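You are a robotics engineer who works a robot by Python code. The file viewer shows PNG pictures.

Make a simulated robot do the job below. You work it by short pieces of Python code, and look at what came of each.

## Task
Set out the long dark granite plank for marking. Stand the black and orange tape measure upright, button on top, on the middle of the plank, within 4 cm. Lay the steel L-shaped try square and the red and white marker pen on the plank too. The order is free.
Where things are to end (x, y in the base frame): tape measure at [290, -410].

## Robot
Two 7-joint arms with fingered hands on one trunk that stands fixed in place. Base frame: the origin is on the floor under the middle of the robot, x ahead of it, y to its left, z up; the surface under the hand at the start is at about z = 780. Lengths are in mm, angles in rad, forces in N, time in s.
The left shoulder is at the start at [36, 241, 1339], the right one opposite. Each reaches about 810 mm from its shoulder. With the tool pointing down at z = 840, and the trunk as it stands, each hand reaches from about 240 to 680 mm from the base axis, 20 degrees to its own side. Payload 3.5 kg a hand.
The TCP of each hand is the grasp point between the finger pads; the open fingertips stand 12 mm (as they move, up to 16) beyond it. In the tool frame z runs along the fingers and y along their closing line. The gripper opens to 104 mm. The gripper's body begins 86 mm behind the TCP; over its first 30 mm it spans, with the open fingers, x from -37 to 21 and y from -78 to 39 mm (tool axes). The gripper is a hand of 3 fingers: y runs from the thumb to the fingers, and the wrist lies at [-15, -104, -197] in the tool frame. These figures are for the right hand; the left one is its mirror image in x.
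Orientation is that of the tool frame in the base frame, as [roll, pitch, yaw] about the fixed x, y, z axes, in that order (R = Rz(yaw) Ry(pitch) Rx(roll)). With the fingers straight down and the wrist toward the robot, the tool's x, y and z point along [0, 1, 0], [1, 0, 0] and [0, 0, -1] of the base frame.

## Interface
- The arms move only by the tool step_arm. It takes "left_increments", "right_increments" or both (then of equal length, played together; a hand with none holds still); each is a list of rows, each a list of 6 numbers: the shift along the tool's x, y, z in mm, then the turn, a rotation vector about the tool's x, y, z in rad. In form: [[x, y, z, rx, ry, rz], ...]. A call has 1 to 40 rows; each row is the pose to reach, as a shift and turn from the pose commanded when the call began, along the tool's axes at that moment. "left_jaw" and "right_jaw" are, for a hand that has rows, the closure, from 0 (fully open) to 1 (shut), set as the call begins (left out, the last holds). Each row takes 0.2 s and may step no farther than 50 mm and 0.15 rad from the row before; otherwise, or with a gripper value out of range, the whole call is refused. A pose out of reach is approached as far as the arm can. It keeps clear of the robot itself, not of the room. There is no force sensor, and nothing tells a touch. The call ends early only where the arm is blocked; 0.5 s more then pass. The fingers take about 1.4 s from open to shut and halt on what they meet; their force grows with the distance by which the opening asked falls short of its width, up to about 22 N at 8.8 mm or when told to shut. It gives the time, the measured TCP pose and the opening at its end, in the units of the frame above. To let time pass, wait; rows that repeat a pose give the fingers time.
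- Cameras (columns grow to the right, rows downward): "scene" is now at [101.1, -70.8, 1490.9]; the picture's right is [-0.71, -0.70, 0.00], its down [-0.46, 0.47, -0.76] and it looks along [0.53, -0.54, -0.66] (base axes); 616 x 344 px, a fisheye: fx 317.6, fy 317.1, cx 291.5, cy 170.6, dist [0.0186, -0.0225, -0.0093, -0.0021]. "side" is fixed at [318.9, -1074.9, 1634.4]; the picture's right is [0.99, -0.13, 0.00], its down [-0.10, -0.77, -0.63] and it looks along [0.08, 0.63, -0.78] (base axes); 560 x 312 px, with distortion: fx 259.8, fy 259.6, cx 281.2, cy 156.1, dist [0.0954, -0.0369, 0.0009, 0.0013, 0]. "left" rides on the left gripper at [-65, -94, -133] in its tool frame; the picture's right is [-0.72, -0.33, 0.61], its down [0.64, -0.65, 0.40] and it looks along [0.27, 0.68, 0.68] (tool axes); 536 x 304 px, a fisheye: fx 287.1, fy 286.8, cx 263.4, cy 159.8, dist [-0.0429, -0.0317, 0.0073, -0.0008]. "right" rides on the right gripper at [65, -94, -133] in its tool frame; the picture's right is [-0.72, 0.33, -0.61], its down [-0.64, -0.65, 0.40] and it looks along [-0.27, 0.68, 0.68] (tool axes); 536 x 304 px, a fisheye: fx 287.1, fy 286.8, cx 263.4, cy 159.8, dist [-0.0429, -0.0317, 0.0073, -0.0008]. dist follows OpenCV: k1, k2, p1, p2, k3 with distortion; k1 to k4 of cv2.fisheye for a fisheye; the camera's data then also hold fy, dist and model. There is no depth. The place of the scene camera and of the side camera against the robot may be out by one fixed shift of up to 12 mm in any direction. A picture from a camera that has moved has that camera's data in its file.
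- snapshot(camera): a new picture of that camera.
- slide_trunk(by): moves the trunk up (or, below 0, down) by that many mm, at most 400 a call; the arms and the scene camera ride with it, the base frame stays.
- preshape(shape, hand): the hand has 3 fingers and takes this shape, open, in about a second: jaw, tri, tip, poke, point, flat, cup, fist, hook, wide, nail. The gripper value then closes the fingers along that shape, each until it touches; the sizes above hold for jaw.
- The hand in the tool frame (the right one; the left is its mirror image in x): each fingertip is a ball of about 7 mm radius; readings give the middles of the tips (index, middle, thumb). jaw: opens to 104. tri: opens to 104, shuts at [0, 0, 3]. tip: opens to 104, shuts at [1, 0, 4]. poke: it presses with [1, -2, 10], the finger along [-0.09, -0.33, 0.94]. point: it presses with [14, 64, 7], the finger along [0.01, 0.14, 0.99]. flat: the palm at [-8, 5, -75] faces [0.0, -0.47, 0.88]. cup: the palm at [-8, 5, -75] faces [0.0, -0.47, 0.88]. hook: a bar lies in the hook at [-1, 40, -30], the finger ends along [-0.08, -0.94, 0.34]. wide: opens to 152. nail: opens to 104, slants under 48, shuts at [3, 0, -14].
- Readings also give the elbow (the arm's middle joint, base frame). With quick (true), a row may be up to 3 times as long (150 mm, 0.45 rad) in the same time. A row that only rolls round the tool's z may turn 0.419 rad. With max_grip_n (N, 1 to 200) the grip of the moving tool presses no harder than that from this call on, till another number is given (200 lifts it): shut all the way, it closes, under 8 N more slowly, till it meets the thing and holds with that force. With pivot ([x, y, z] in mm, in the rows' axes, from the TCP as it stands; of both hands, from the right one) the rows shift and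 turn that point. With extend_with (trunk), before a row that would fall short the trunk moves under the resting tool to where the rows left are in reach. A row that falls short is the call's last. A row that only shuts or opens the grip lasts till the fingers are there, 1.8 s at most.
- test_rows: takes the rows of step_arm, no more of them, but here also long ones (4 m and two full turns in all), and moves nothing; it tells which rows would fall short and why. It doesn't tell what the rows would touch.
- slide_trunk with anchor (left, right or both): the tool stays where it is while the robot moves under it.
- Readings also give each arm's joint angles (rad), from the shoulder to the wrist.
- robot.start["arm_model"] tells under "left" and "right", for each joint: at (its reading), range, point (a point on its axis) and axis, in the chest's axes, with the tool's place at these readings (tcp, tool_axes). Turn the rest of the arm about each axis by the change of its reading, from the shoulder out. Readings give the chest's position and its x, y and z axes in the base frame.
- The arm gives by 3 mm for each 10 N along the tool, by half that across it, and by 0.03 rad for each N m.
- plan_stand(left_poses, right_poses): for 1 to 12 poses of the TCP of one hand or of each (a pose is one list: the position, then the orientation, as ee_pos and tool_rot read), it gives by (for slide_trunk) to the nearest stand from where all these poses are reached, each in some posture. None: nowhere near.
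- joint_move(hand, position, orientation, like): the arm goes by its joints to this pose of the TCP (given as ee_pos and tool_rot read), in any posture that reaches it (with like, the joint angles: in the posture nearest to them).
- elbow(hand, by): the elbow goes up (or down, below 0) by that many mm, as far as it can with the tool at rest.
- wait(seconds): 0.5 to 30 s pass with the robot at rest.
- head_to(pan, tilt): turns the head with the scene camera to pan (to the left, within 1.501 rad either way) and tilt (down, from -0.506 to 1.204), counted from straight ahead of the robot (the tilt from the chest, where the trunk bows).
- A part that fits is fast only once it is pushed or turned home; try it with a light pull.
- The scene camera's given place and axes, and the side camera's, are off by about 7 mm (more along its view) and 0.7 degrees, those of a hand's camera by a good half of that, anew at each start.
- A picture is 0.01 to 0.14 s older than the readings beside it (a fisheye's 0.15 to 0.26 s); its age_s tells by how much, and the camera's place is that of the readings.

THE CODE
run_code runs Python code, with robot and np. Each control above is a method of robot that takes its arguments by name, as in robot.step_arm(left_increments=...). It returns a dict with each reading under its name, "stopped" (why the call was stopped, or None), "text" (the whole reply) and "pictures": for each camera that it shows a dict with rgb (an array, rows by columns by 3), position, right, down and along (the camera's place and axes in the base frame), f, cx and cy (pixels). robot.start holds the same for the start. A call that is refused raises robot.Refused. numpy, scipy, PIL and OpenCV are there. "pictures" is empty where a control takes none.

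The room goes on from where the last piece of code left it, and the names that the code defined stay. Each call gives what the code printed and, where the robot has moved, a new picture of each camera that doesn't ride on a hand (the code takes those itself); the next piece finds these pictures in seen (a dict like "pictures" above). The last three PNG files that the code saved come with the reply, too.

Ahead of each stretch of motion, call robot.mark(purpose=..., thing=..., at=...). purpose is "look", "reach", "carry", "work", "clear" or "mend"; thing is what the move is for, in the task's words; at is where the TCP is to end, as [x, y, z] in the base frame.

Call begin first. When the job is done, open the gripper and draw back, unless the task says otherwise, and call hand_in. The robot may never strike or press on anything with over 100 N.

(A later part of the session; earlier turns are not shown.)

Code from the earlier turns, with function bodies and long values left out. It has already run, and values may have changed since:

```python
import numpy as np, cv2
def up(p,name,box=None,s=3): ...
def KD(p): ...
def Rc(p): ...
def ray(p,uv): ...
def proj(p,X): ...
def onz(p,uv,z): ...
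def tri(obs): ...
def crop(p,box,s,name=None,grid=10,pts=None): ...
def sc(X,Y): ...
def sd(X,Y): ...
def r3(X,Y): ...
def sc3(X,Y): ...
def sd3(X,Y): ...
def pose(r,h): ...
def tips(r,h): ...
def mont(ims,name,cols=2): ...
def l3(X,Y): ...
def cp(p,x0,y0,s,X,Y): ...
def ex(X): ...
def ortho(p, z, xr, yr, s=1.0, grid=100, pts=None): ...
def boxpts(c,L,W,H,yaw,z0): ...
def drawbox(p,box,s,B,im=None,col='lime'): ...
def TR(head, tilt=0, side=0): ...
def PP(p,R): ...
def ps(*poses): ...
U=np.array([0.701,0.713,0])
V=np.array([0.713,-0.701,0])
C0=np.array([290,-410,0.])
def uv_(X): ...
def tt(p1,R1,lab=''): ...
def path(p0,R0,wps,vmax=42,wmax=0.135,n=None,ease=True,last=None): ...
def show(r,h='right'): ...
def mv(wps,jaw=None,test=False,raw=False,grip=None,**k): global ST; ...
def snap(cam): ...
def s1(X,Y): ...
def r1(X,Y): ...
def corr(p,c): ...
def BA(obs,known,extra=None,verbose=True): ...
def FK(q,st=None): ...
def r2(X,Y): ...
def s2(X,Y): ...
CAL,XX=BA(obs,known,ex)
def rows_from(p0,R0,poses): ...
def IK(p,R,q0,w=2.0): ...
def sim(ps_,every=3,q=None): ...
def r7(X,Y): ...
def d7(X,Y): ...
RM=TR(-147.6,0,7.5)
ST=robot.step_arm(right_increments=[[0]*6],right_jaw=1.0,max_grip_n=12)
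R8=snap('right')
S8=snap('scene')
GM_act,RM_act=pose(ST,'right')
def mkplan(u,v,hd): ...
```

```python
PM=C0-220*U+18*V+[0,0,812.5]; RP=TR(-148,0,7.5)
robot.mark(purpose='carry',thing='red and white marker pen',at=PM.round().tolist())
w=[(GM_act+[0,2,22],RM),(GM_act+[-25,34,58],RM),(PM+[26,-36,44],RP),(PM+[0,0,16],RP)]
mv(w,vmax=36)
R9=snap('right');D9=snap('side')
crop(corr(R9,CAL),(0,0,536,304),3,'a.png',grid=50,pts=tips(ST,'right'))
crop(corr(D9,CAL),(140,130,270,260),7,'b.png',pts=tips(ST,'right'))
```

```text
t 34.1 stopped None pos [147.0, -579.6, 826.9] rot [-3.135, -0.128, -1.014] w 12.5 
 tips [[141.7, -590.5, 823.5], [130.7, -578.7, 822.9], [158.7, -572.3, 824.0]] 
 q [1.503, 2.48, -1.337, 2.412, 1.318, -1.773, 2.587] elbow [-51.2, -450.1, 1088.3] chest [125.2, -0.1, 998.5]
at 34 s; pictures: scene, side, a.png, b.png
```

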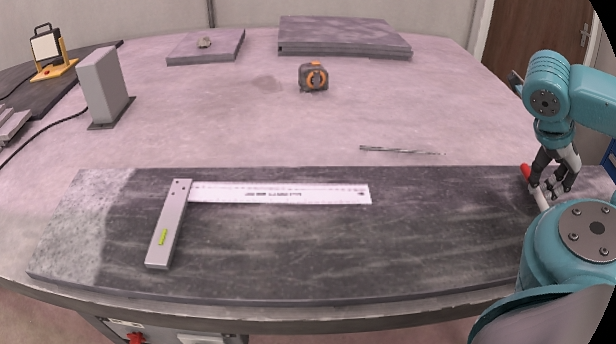

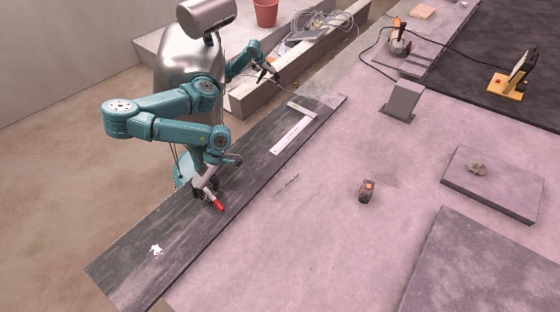

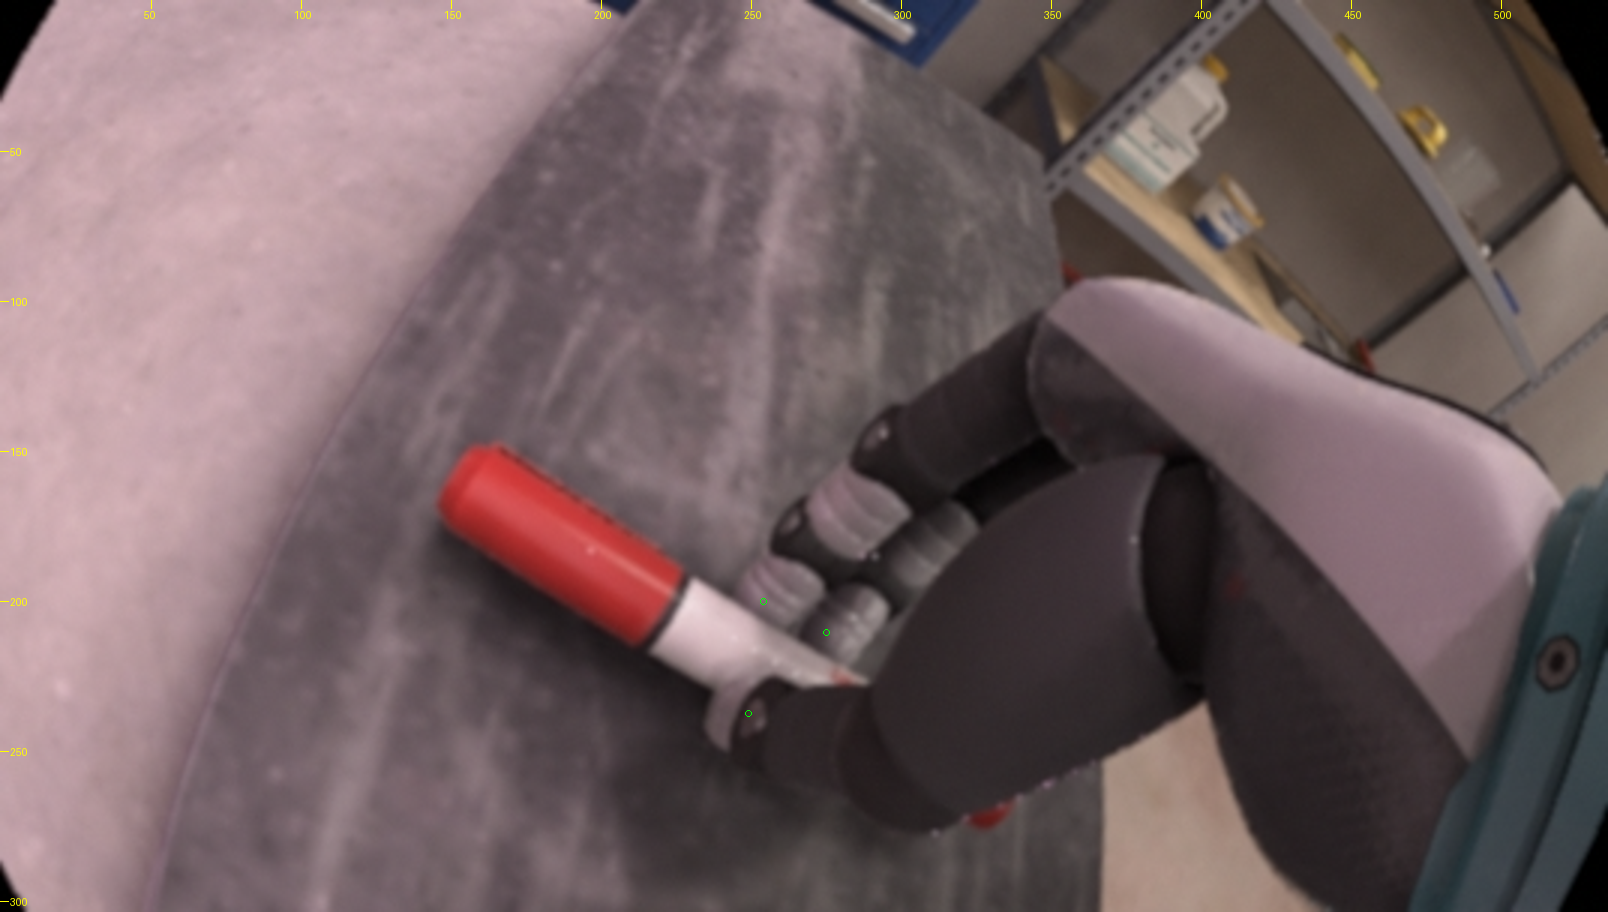

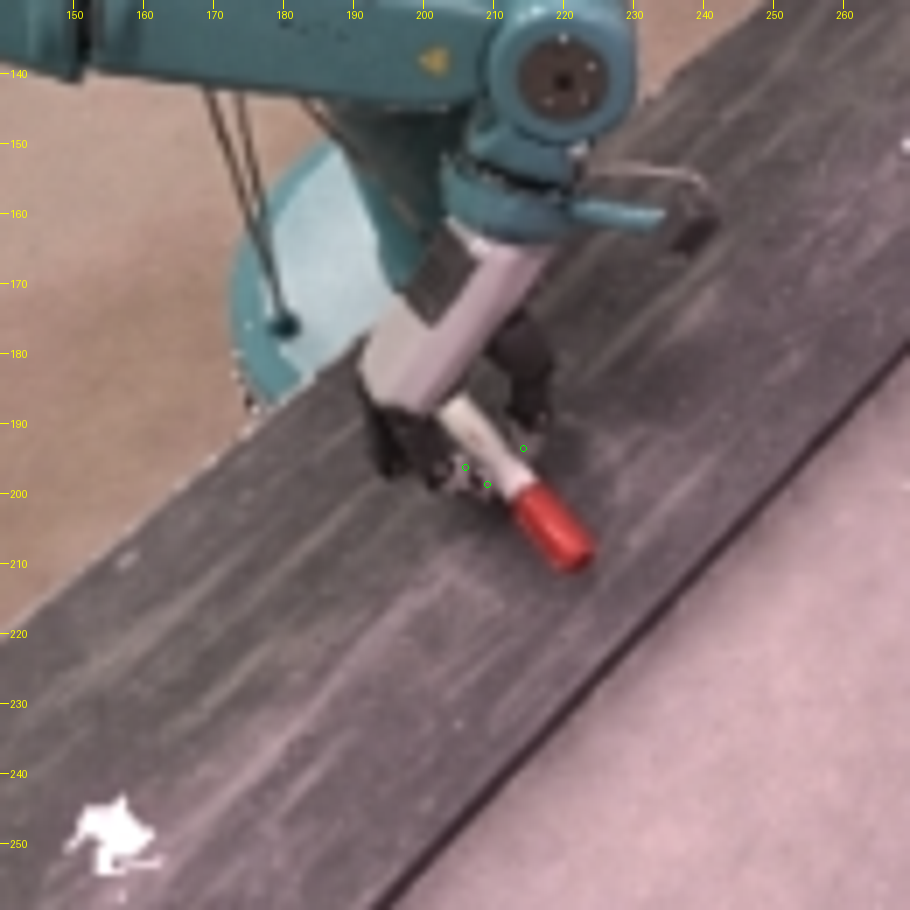

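```python
p0,R0=pose(ST,'right')
mv([(np.r_[p0[:2],z],RP) for z in (819,814,812)],raw=True)
robot.mark(purpose='clear',thing='red and white marker pen',at=(p0*[1,1,0]+[0,0,850]).round().tolist())
if pose(ST,'right')[0][2]<815:
    ST=robot.step_arm(right_increments=[[0]*6],right_jaw=0.55); show(ST)
R9=snap('right');D9=snap('side');S9=snap('scene')
crop(corr(R9,CAL),(0,0,536,304),3,'a.png',grid=50,pts=tips(ST,'right'))
B=boxpts((700.5,-622),64,36,62,np.radians(58),780)
mont([drawbox(corr(S9,CAL),(290,52,340,102),14,B),drawbox(corr(D9,CAL),(342,165,392,215),14,B),crop(S9,(290,52,340,102),14),crop(D9,(342,165,392,215),14)],'b.png')
```

```text
t 34.9 stopped None pos [149.2, -580.3, 813.8] rot [3.138, -0.135, -1.016] w 12.7 
 tips [[143.9, -591.3, 810.6], [132.9, -579.4, 809.9], [161.5, -573.3, 810.5]] 
 q [1.496, 2.457, -1.384, 2.416, 1.279, -1.754, 2.623] elbow [-49.8, -451.6, 1085.9] chest [125.1, 0.2, 998.6]
t 36.6 stopped None pos [148.7, -579.4, 813.0] rot [3.137, -0.129, -1.013] w 51.1 
 tips [[126.5, -601.0, 809.8], [110.5, -590.8, 809.4], [176.2, -562.9, 809.3]] 
 q [1.494, 2.454, -1.386, 2.416, 1.279, -1.756, 2.627] elbow [-47.0, -455.3, 1086.0] chest [125.2, 0.1, 998.5]
at 37 s; pictures: scene, side, a.png, b.png
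```

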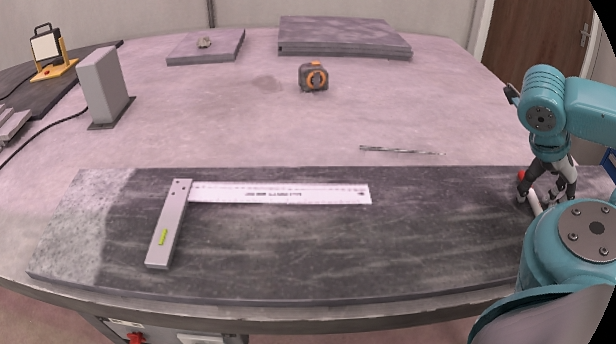

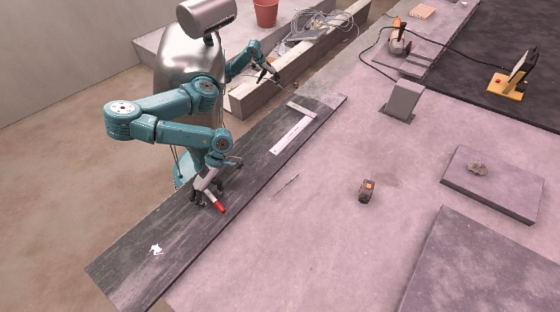

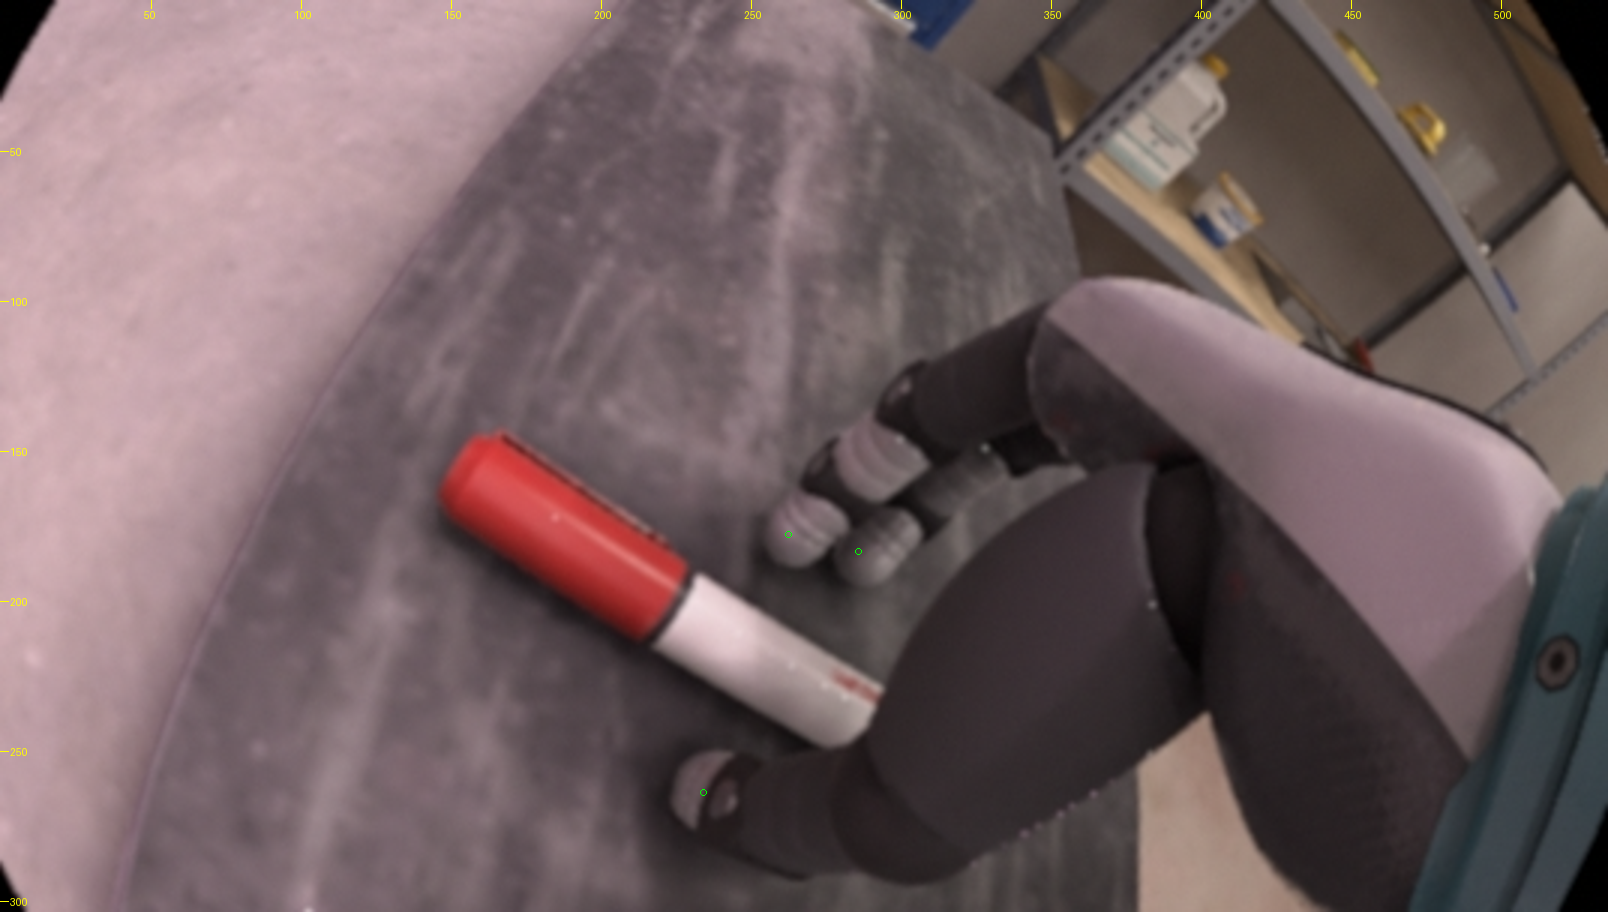

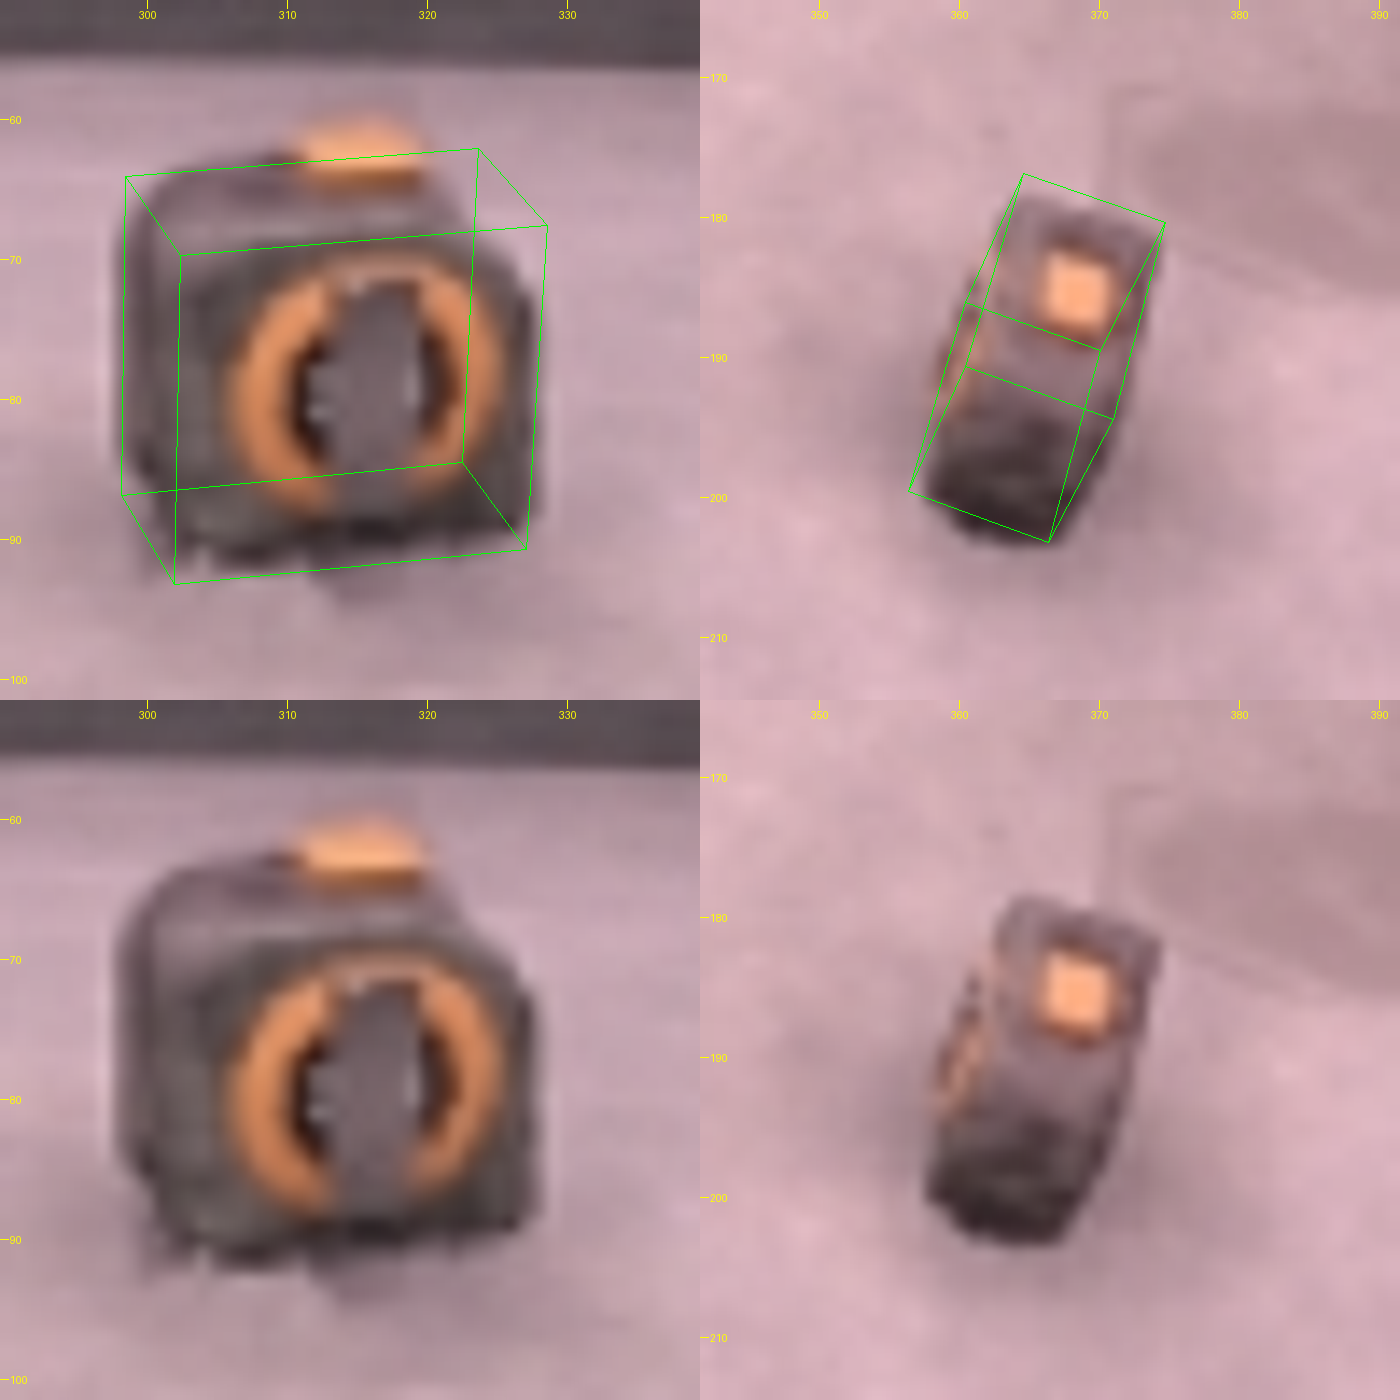

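```python
GT=np.array([700.0,-622.5,820.]);PT=np.array([293,-413,840.])
p0,R0=pose(ST,'right')
for t in (0,4,8):
    RT=TR(-30,t)
    w=[(p0+[3,-3,35],RP),((270,-620,885),TR(-120,0,4)),((520,-600,915),TR(-60,t/2)),(GT+[-25,12,85],RT),(GT+[0,0,50],RT),(GT,RT)]
    print('tilt',t);ps_=mv(w,test=True)
    if t==4: q=sim(ps_,every=4)
for hd in (20,35,45):
    print('place',hd)
    ps2=path(GT,TR(-30,4),[(GT+[-10,5,45],TR(-30,4)),((500,-520,885),TR(0,4)),(PT+[15,-8,35],TR(hd,4)),(PT,TR(hd,4))]); sim(ps2,every=6,q=q)
```

```text
tilt 0
21 every row is in reach
right fingertips at the last pose, as now bent (base frame): [[729.0, -632.0, 818.0], [728.0, -650.0, 819.0], [673.0, -606.0, 819.0]]
tilt 4
21 every row is in reach
right fingertips at the last pose, as now bent (base frame): [[729.0, -632.0, 820.0], [728.0, -650.0, 822.0], [673.0, -606.0, 817.0]]
0 [ 150. -581.  833.] q [ 1.49  2.47 -1.3   2.41  1.34 -1.79  2.59] elb [ -52. -449. 1091.] wr [ 217. -491. 1026.] e 0.0
4 [ 262. -620.  884.] q [ 1.38  2.22 -0.99  2.16  1.32 -1.8   2.13] elb [  13. -496. 1089.] wr [ 292. -515. 1079.] e 0.0
8 [ 382. -611.  904.] q [ 1.27  1.93 -0.73  2.02  1.19 -1.77  1.73] elb [  87. -529. 1062.] wr [ 363. -501. 1098.] e 0.0
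12 [ 507. -600.  915.] q [ 1.32  1.49 -0.53  1.75  0.93 -1.77  1.12] elb [ 190. -540.  990.] wr [ 442. -508. 1108.] e 0.0
16 [ 659. -608.  908.] q [ 1.66  1.03 -0.63  1.08  0.78 -1.44  0.37] elb [ 313. -491.  969.] wr [ 553. -555. 1098.] e 0.0
20 [ 700. -622.  820.] q [ 1.6   0.91 -0.64  0.77  0.79 -1.15  0.21] elb [ 340. -468.  949.] wr [ 590. -577. 1009.] e 0.0
tilt 8
21 every row is in reach
right fingertips at the last pose, as now bent (base frame): [[729.0, -632.0, 822.0], [728.0, -650.0, 825.0], [673.0, -606.0, 815.0]]
place 20
0 [ 698. -621.  839.] q [ 1.63  0.92 -0.65  0.79  0.79 -1.19  0.21] elb [ 340. -469.  956.] wr [ 588. -576. 1029.] e 0.0
6 [ 513. -527.  885.] q [ 1.27  1.8  -0.77  1.84  1.64 -0.98  0.17] elb [ 118. -539. 1038.] wr [ 395. -538. 1074.] e 0.0
12 [ 306. -420.  874.] q [ 1.76  2.5  -1.21  2.45  2.14 -0.97 -0.44] elb [ -77. -443. 1038.] wr [ 200. -474. 1063.] e 0.0
14 [ 293. -413.  840.] q [ 1.79  2.56 -1.37  2.51  2.06 -0.9  -0.5 ] elb [ -90. -430. 1029.] wr [ 188. -468. 1029.] e 0.4
place 35
0 [ 698. -621.  840.] q [ 1.63  0.92 -0.65  0.79  0.79 -1.2   0.21] elb [ 340. -469.  956.] wr [ 588. -576. 1029.] e 0.0
6 [ 511. -525.  885.] q [ 1.27  1.81 -0.78  1.85  1.65 -0.97  0.16] elb [ 115. -538. 1040.] wr [ 392. -537. 1074.] e 0.0
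12 [ 306. -420.  874.] q [ 1.79  2.4  -1.24  2.34  2.26 -1.11 -0.72] elb [ -57. -464. 1028.] wr [ 218. -500. 1064.] e 0.0
14 [ 293. -413.  840.] q [ 1.82  2.46 -1.38  2.41  2.2  -1.04 -0.79] elb [ -72. -451. 1020.] wr [ 205. -493. 1029.] e 0.0
place 45
0 [ 698. -621.  840.] q [ 1.63  0.92 -0.65  0.79  0.79 -1.2   0.21] elb [ 339. -469.  956.] wr [ 588. -575. 1030.] e 0.0
6 [ 501. -521.  885.] q [ 1.3   1.85 -0.81  1.88  1.68 -0.95  0.13] elb [ 105. -536. 1044.] wr [ 383. -535. 1074.] e 0.0
12 [ 307. -421.  875.] q [ 1.8   2.33 -1.24  2.27  2.33 -1.21 -0.88] elb [ -40. -479. 1025.] wr [ 235. -515. 1064.] e 0.0
14 [ 293. -413.  840.] q [ 1.82  2.39 -1.39  2.34  2.27 -1.13 -0.95] elb [ -56. -466. 1019.] wr [ 220. -507. 1029.] e 0.0
at 37 s; pictures: scene, side
```

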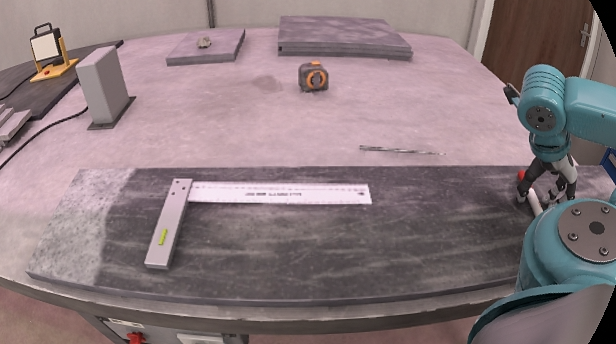

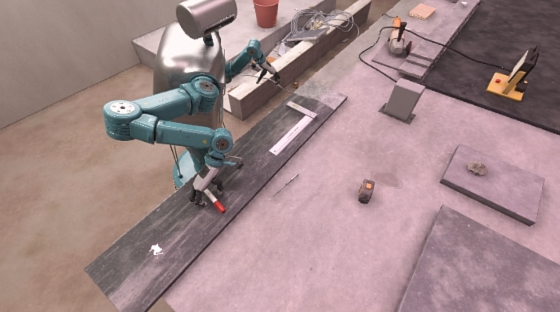

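```python
p0,R0=pose(ST,'right')
mv([(p0+[0,0,12],RP),(p0+[2,-2,30],RP),(p0+[6,-5,44],RP)],raw=True)
RT=TR(-30,2)
robot.mark(purpose='reach',thing='black and orange tape measure',at=GT.tolist())
w=[((280,-615,888),TR(-118,0,4)),((520,-602,912),TR(-62,1)),(GT+[-30,8,84],TR(-32,2)),(GT+[0,0,58],RT)]
p0,R0=pose(ST,'right'); r=robot.test_rows(right_increments=rows_from(p0,R0,path(p0,R0,w,vmax=45,wmax=0.14))); print(r['text'])
if 'every row is in reach' in r['text']:
    mv(w,vmax=45,wmax=0.14,jaw=0.2)
    R10=snap('right');D10=snap('side');S10=snap('scene')
    B=boxpts((700.5,-622.5),64,36,62,np.radians(60),780)
    drawbox(corr(R10,CAL),(100,100,400,304),5,B).save('a.png')
    crop(corr(S10,CAL),(270,10,370,110),9,'b.png',pts=tips(ST,'right'))
```

```text
t 37.8 stopped None pos [154.6, -582.8, 855.2] rot [-3.136, -0.135, -1.015] w 47.0 
 tips [[132.5, -604.4, 851.7], [122.8, -589.4, 850.0], [182.2, -566.3, 851.8]] 
 q [1.475, 2.484, -1.215, 2.374, 1.396, -1.82, 2.543] elbow [-52.6, -446.7, 1097.6] chest [125.3, -0.1, 998.5]
every row is in reach
right fingertips at the last pose, as now bent (base frame): [[729.0, -632.0, 875.0], [721.0, -647.0, 875.0], [673.0, -606.0, 874.0]]
t 42.1 stopped None pos [699.1, -621.3, 878.0] rot [3.112, 0.001, 1.05] w 83.0 
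 tips [[743.7, -640.3, 875.0], [735.8, -654.2, 876.3], [655.5, -597.1, 874.0]] 
 q [1.778, 0.805, -0.499, 0.607, 0.613, -1.29, 0.068] elbow [363.1, -445.3, 986.0] chest [125.1, -0.1, 998.8]
at 42 s; pictures: scene, side, a.png, b.png
```

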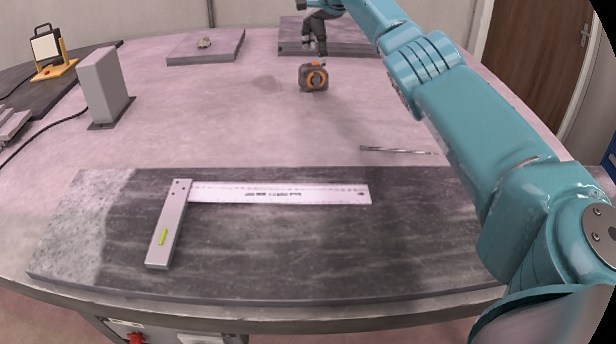

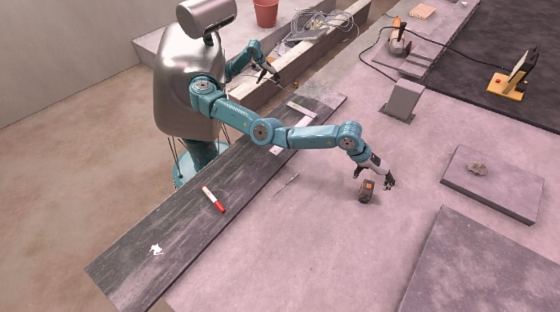

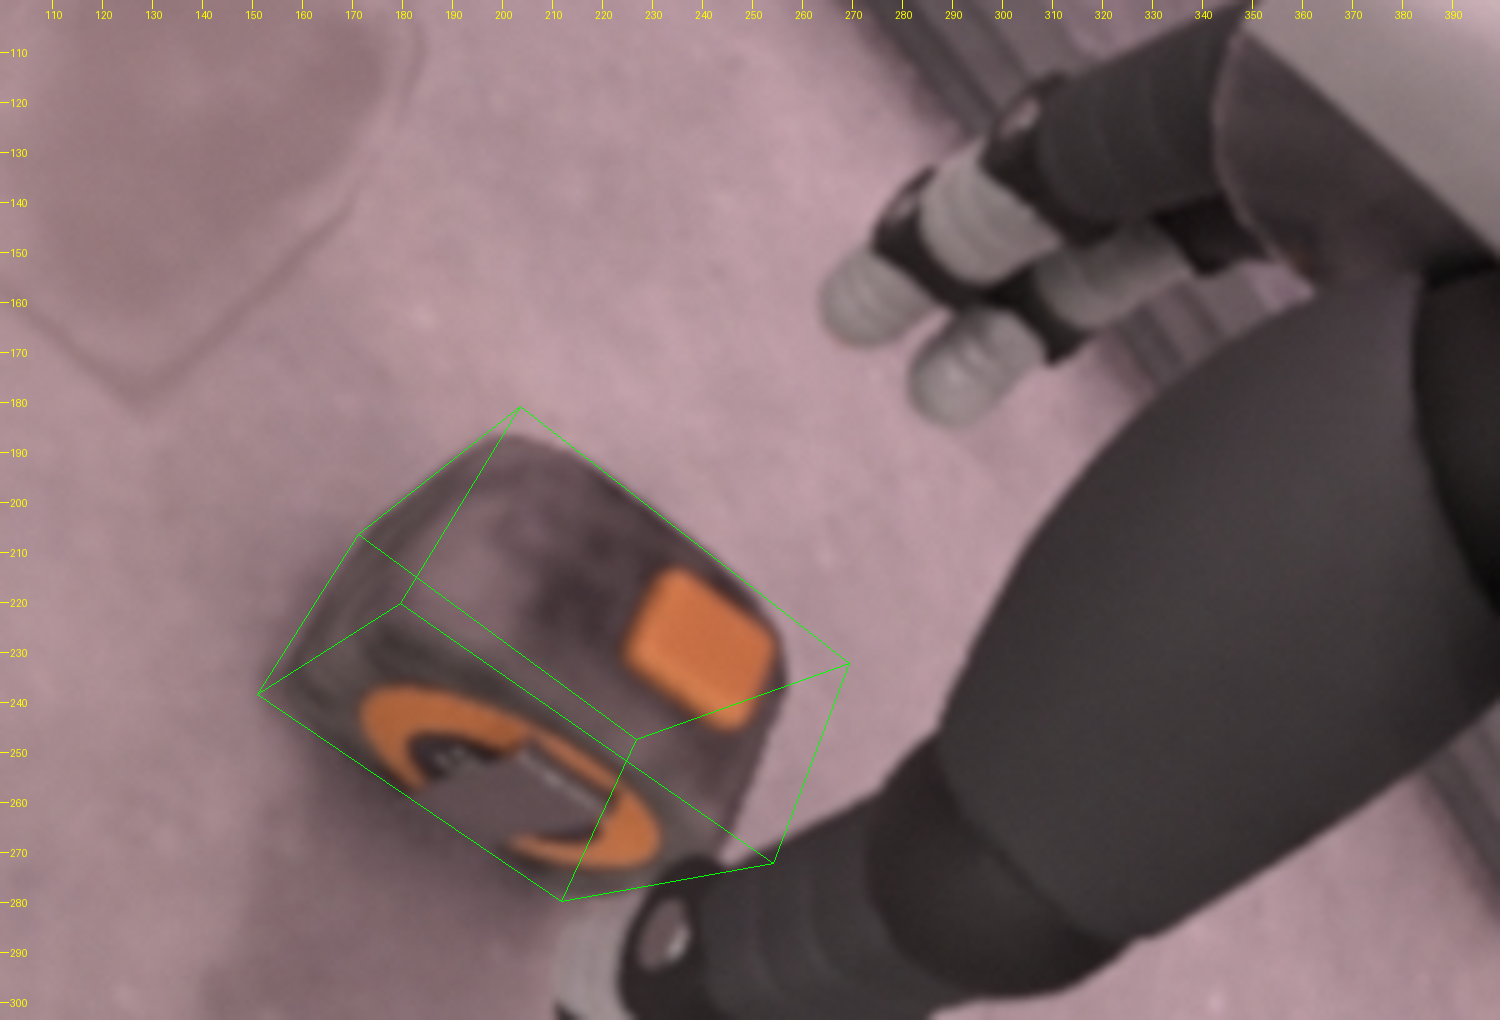

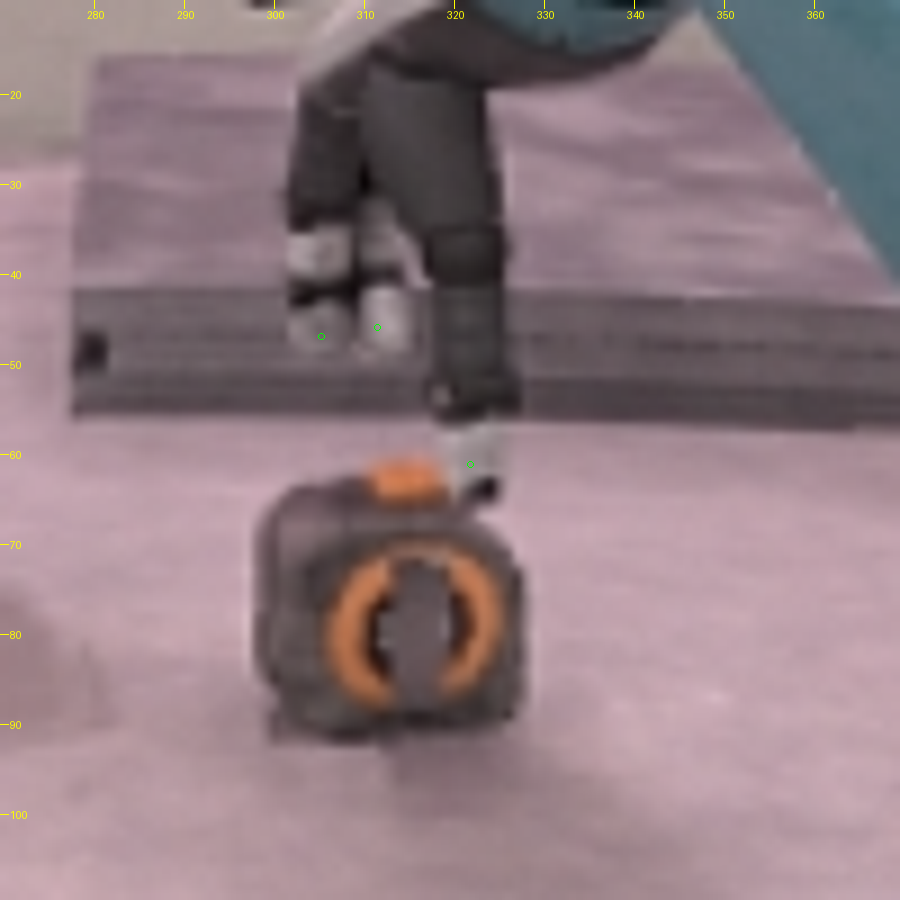

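```python
GT=np.array([699.3,-621.3,821.])
mv([(GT+[0,0,d],RT) for d in (42,20,6,0)],raw=True)
ST=robot.step_arm(right_increments=[[0]*6],right_jaw=1.0,max_grip_n=20); show(ST); print(ST['right_fingertips'])
R11=snap('right');S11=snap('scene');D11=snap('side')
drawbox(corr(R11,CAL),(100,80,400,304),5,B).save('a.png')
mont([drawbox(corr(S11,CAL),(275,30,355,110),9,B),drawbox(corr(D11,CAL),(325,145,405,225),9,B)],'b.png')
```

```text
t 43.2 stopped None pos [699.4, -622.7, 820.8] rot [3.104, 0.003, 1.05] w 83.0 
 tips [[744.0, -641.7, 818.2], [736.1, -655.6, 819.5], [655.8, -598.5, 816.4]] 
 q [1.597, 0.831, -0.459, 0.695, 0.648, -1.204, 0.115] elbow [355.0, -456.4, 948.6] chest [125.1, -0.1, 998.8]
t 45.6 stopped None pos [699.5, -622.6, 821.3] rot [3.104, 0.003, 1.05] w 34.4 
 tips [[721.7, -629.1, 817.9], [713.5, -643.6, 819.0], [676.6, -608.9, 817.4]] 
 q [1.597, 0.831, -0.459, 0.695, 0.648, -1.206, 0.115] elbow [355.0, -456.4, 948.6] chest [125.1, -0.1, 998.8]
[[5.4, 22.4, 4.2], [-11.2, 22.5, 3.2], [0.5, -26.8, 2.9]]
at 46 s; pictures: scene, side, a.png, b.png
```

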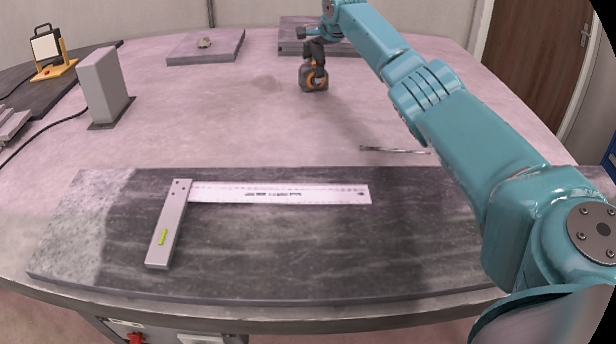

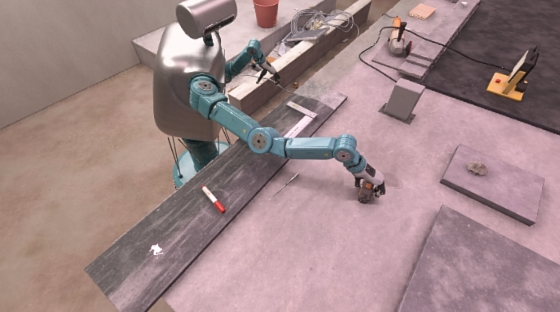

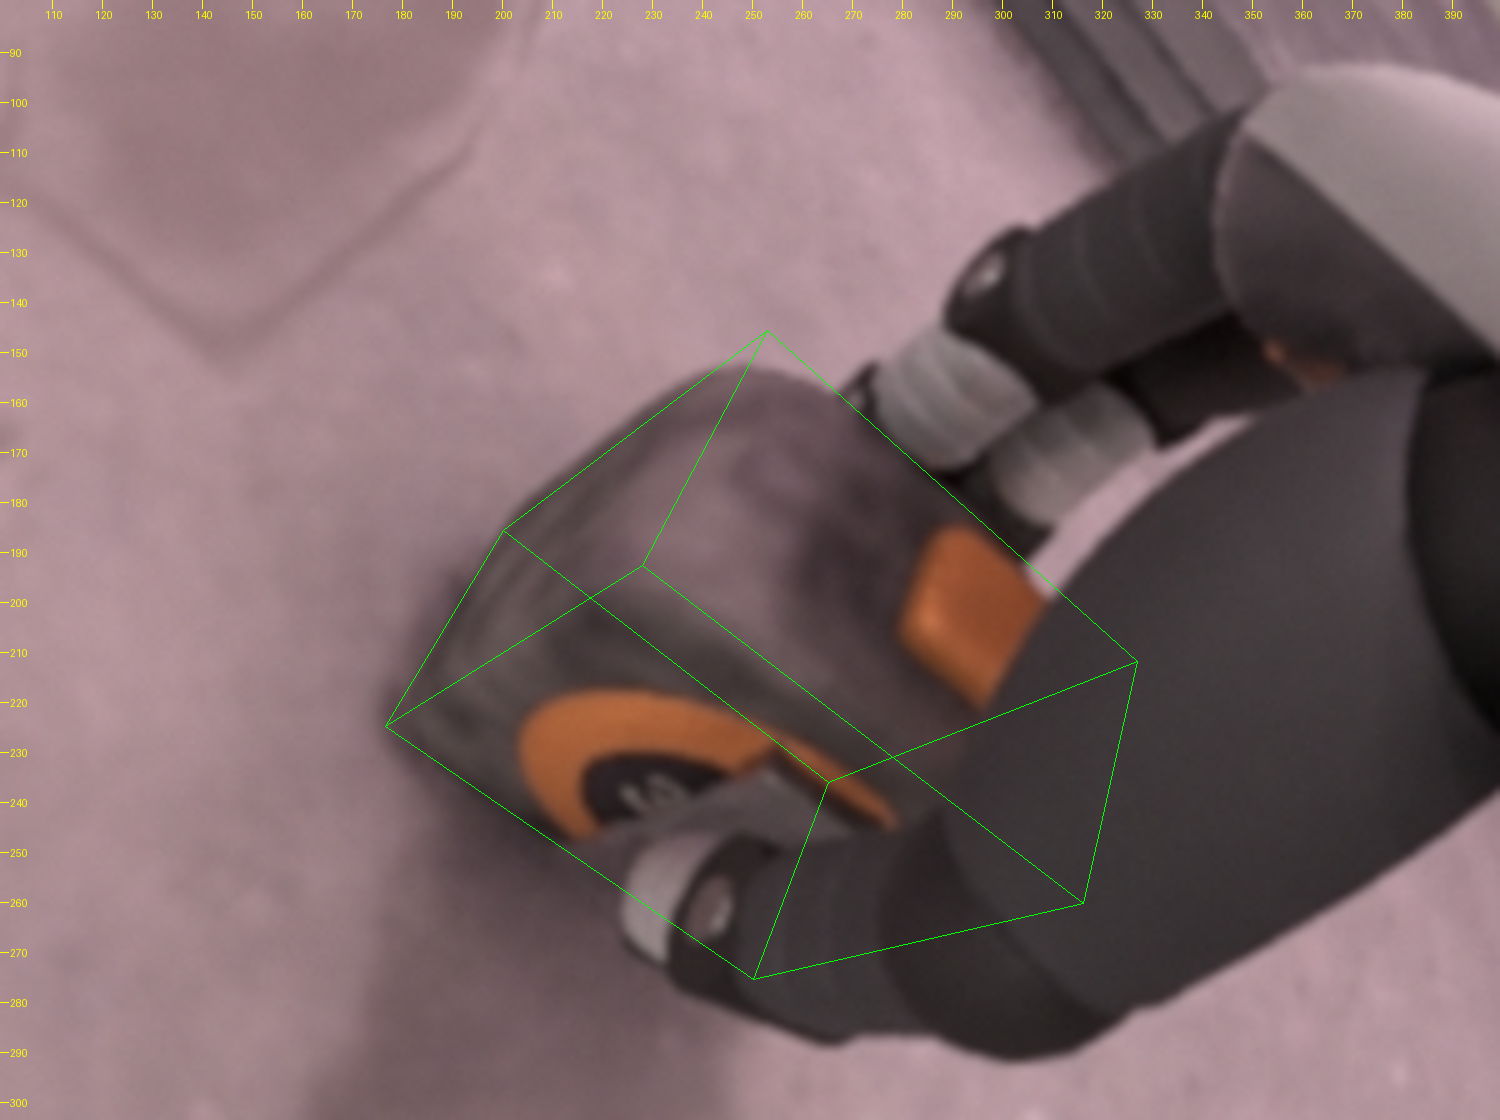

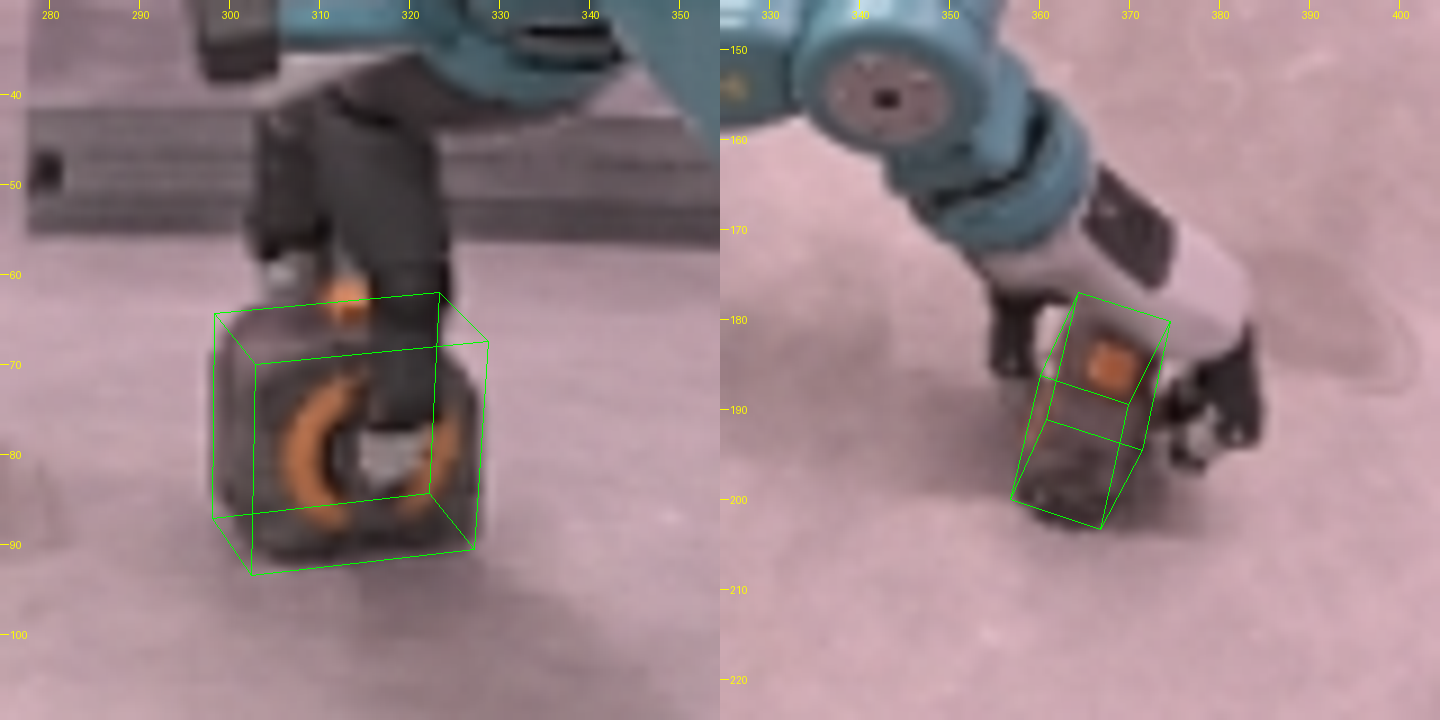

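```python
GT_act,RT_act=pose(ST,'right')
PT=np.array([292,-413,841.]);RQ=TR(45,2)
robot.mark(purpose='carry',thing='black and orange tape measure',at=PT.tolist())
w=[(GT_act+[-2,1,24],RT),(GT_act+[-50,26,62],TR(-24,2)),((490,-515,888),TR(6,2)),(PT+[24,-12,38],TR(42,2)),(PT+[0,0,15],RQ)]
p0,R0=pose(ST,'right'); r=robot.test_rows(right_increments=rows_from(p0,R0,path(p0,R0,w,vmax=38))); print(r['text'])
if 'every row is in reach' in r['text']:
    mv(w,vmax=38)
    R12=snap('right');S12=snap('scene');D12=snap('side')
    p1,R1_=pose(ST,'right'); B2=(B-GT_act)@RT_act@R1_.T+p1; print(B2.round())
    drawbox(corr(R12,CAL),(100,80,400,304),5,B2).save('a.png')
    mont([drawbox(corr(S12,CAL),(350,130,490,270),6,B2),drawbox(corr(D12,CAL),(190,100,330,240),6,B2)],'b.png')
```

```text
every row is in reach
right fingertips at the last pose, as now bent (base frame): [[306.0, -391.0, 852.0], [318.0, -404.0, 852.0], [274.0, -431.0, 851.0]]
t 48.6 stopped stopped in row 13 (right hand): the arm was blocked; the commanded pose is now the measured one pos [394.3, -462.8, 885.4] rot [3.1, 0.012, 2.011] w 32.1 
 tips [[412.5, -448.3, 881.9], [419.5, -463.3, 883.3], [371.1, -475.3, 881.0]] 
 q [0.045, 1.038, 1.126, 2.133, 1.641, -1.787, -0.223] elbow [114.7, -514.8, 863.4] chest [124.6, -0.2, 999.7]
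[[ 365. -441.  844.]
 [ 398. -426.  844.]
 [ 425. -484.  844.]
 [ 392. -499.  844.]
 [ 365. -440.  906.]
 [ 397. -425.  906.]
 [ 424. -483.  906.]
 [ 392. -498.  906.]]
at 49 s; pictures: scene, side, a.png, b.png
```

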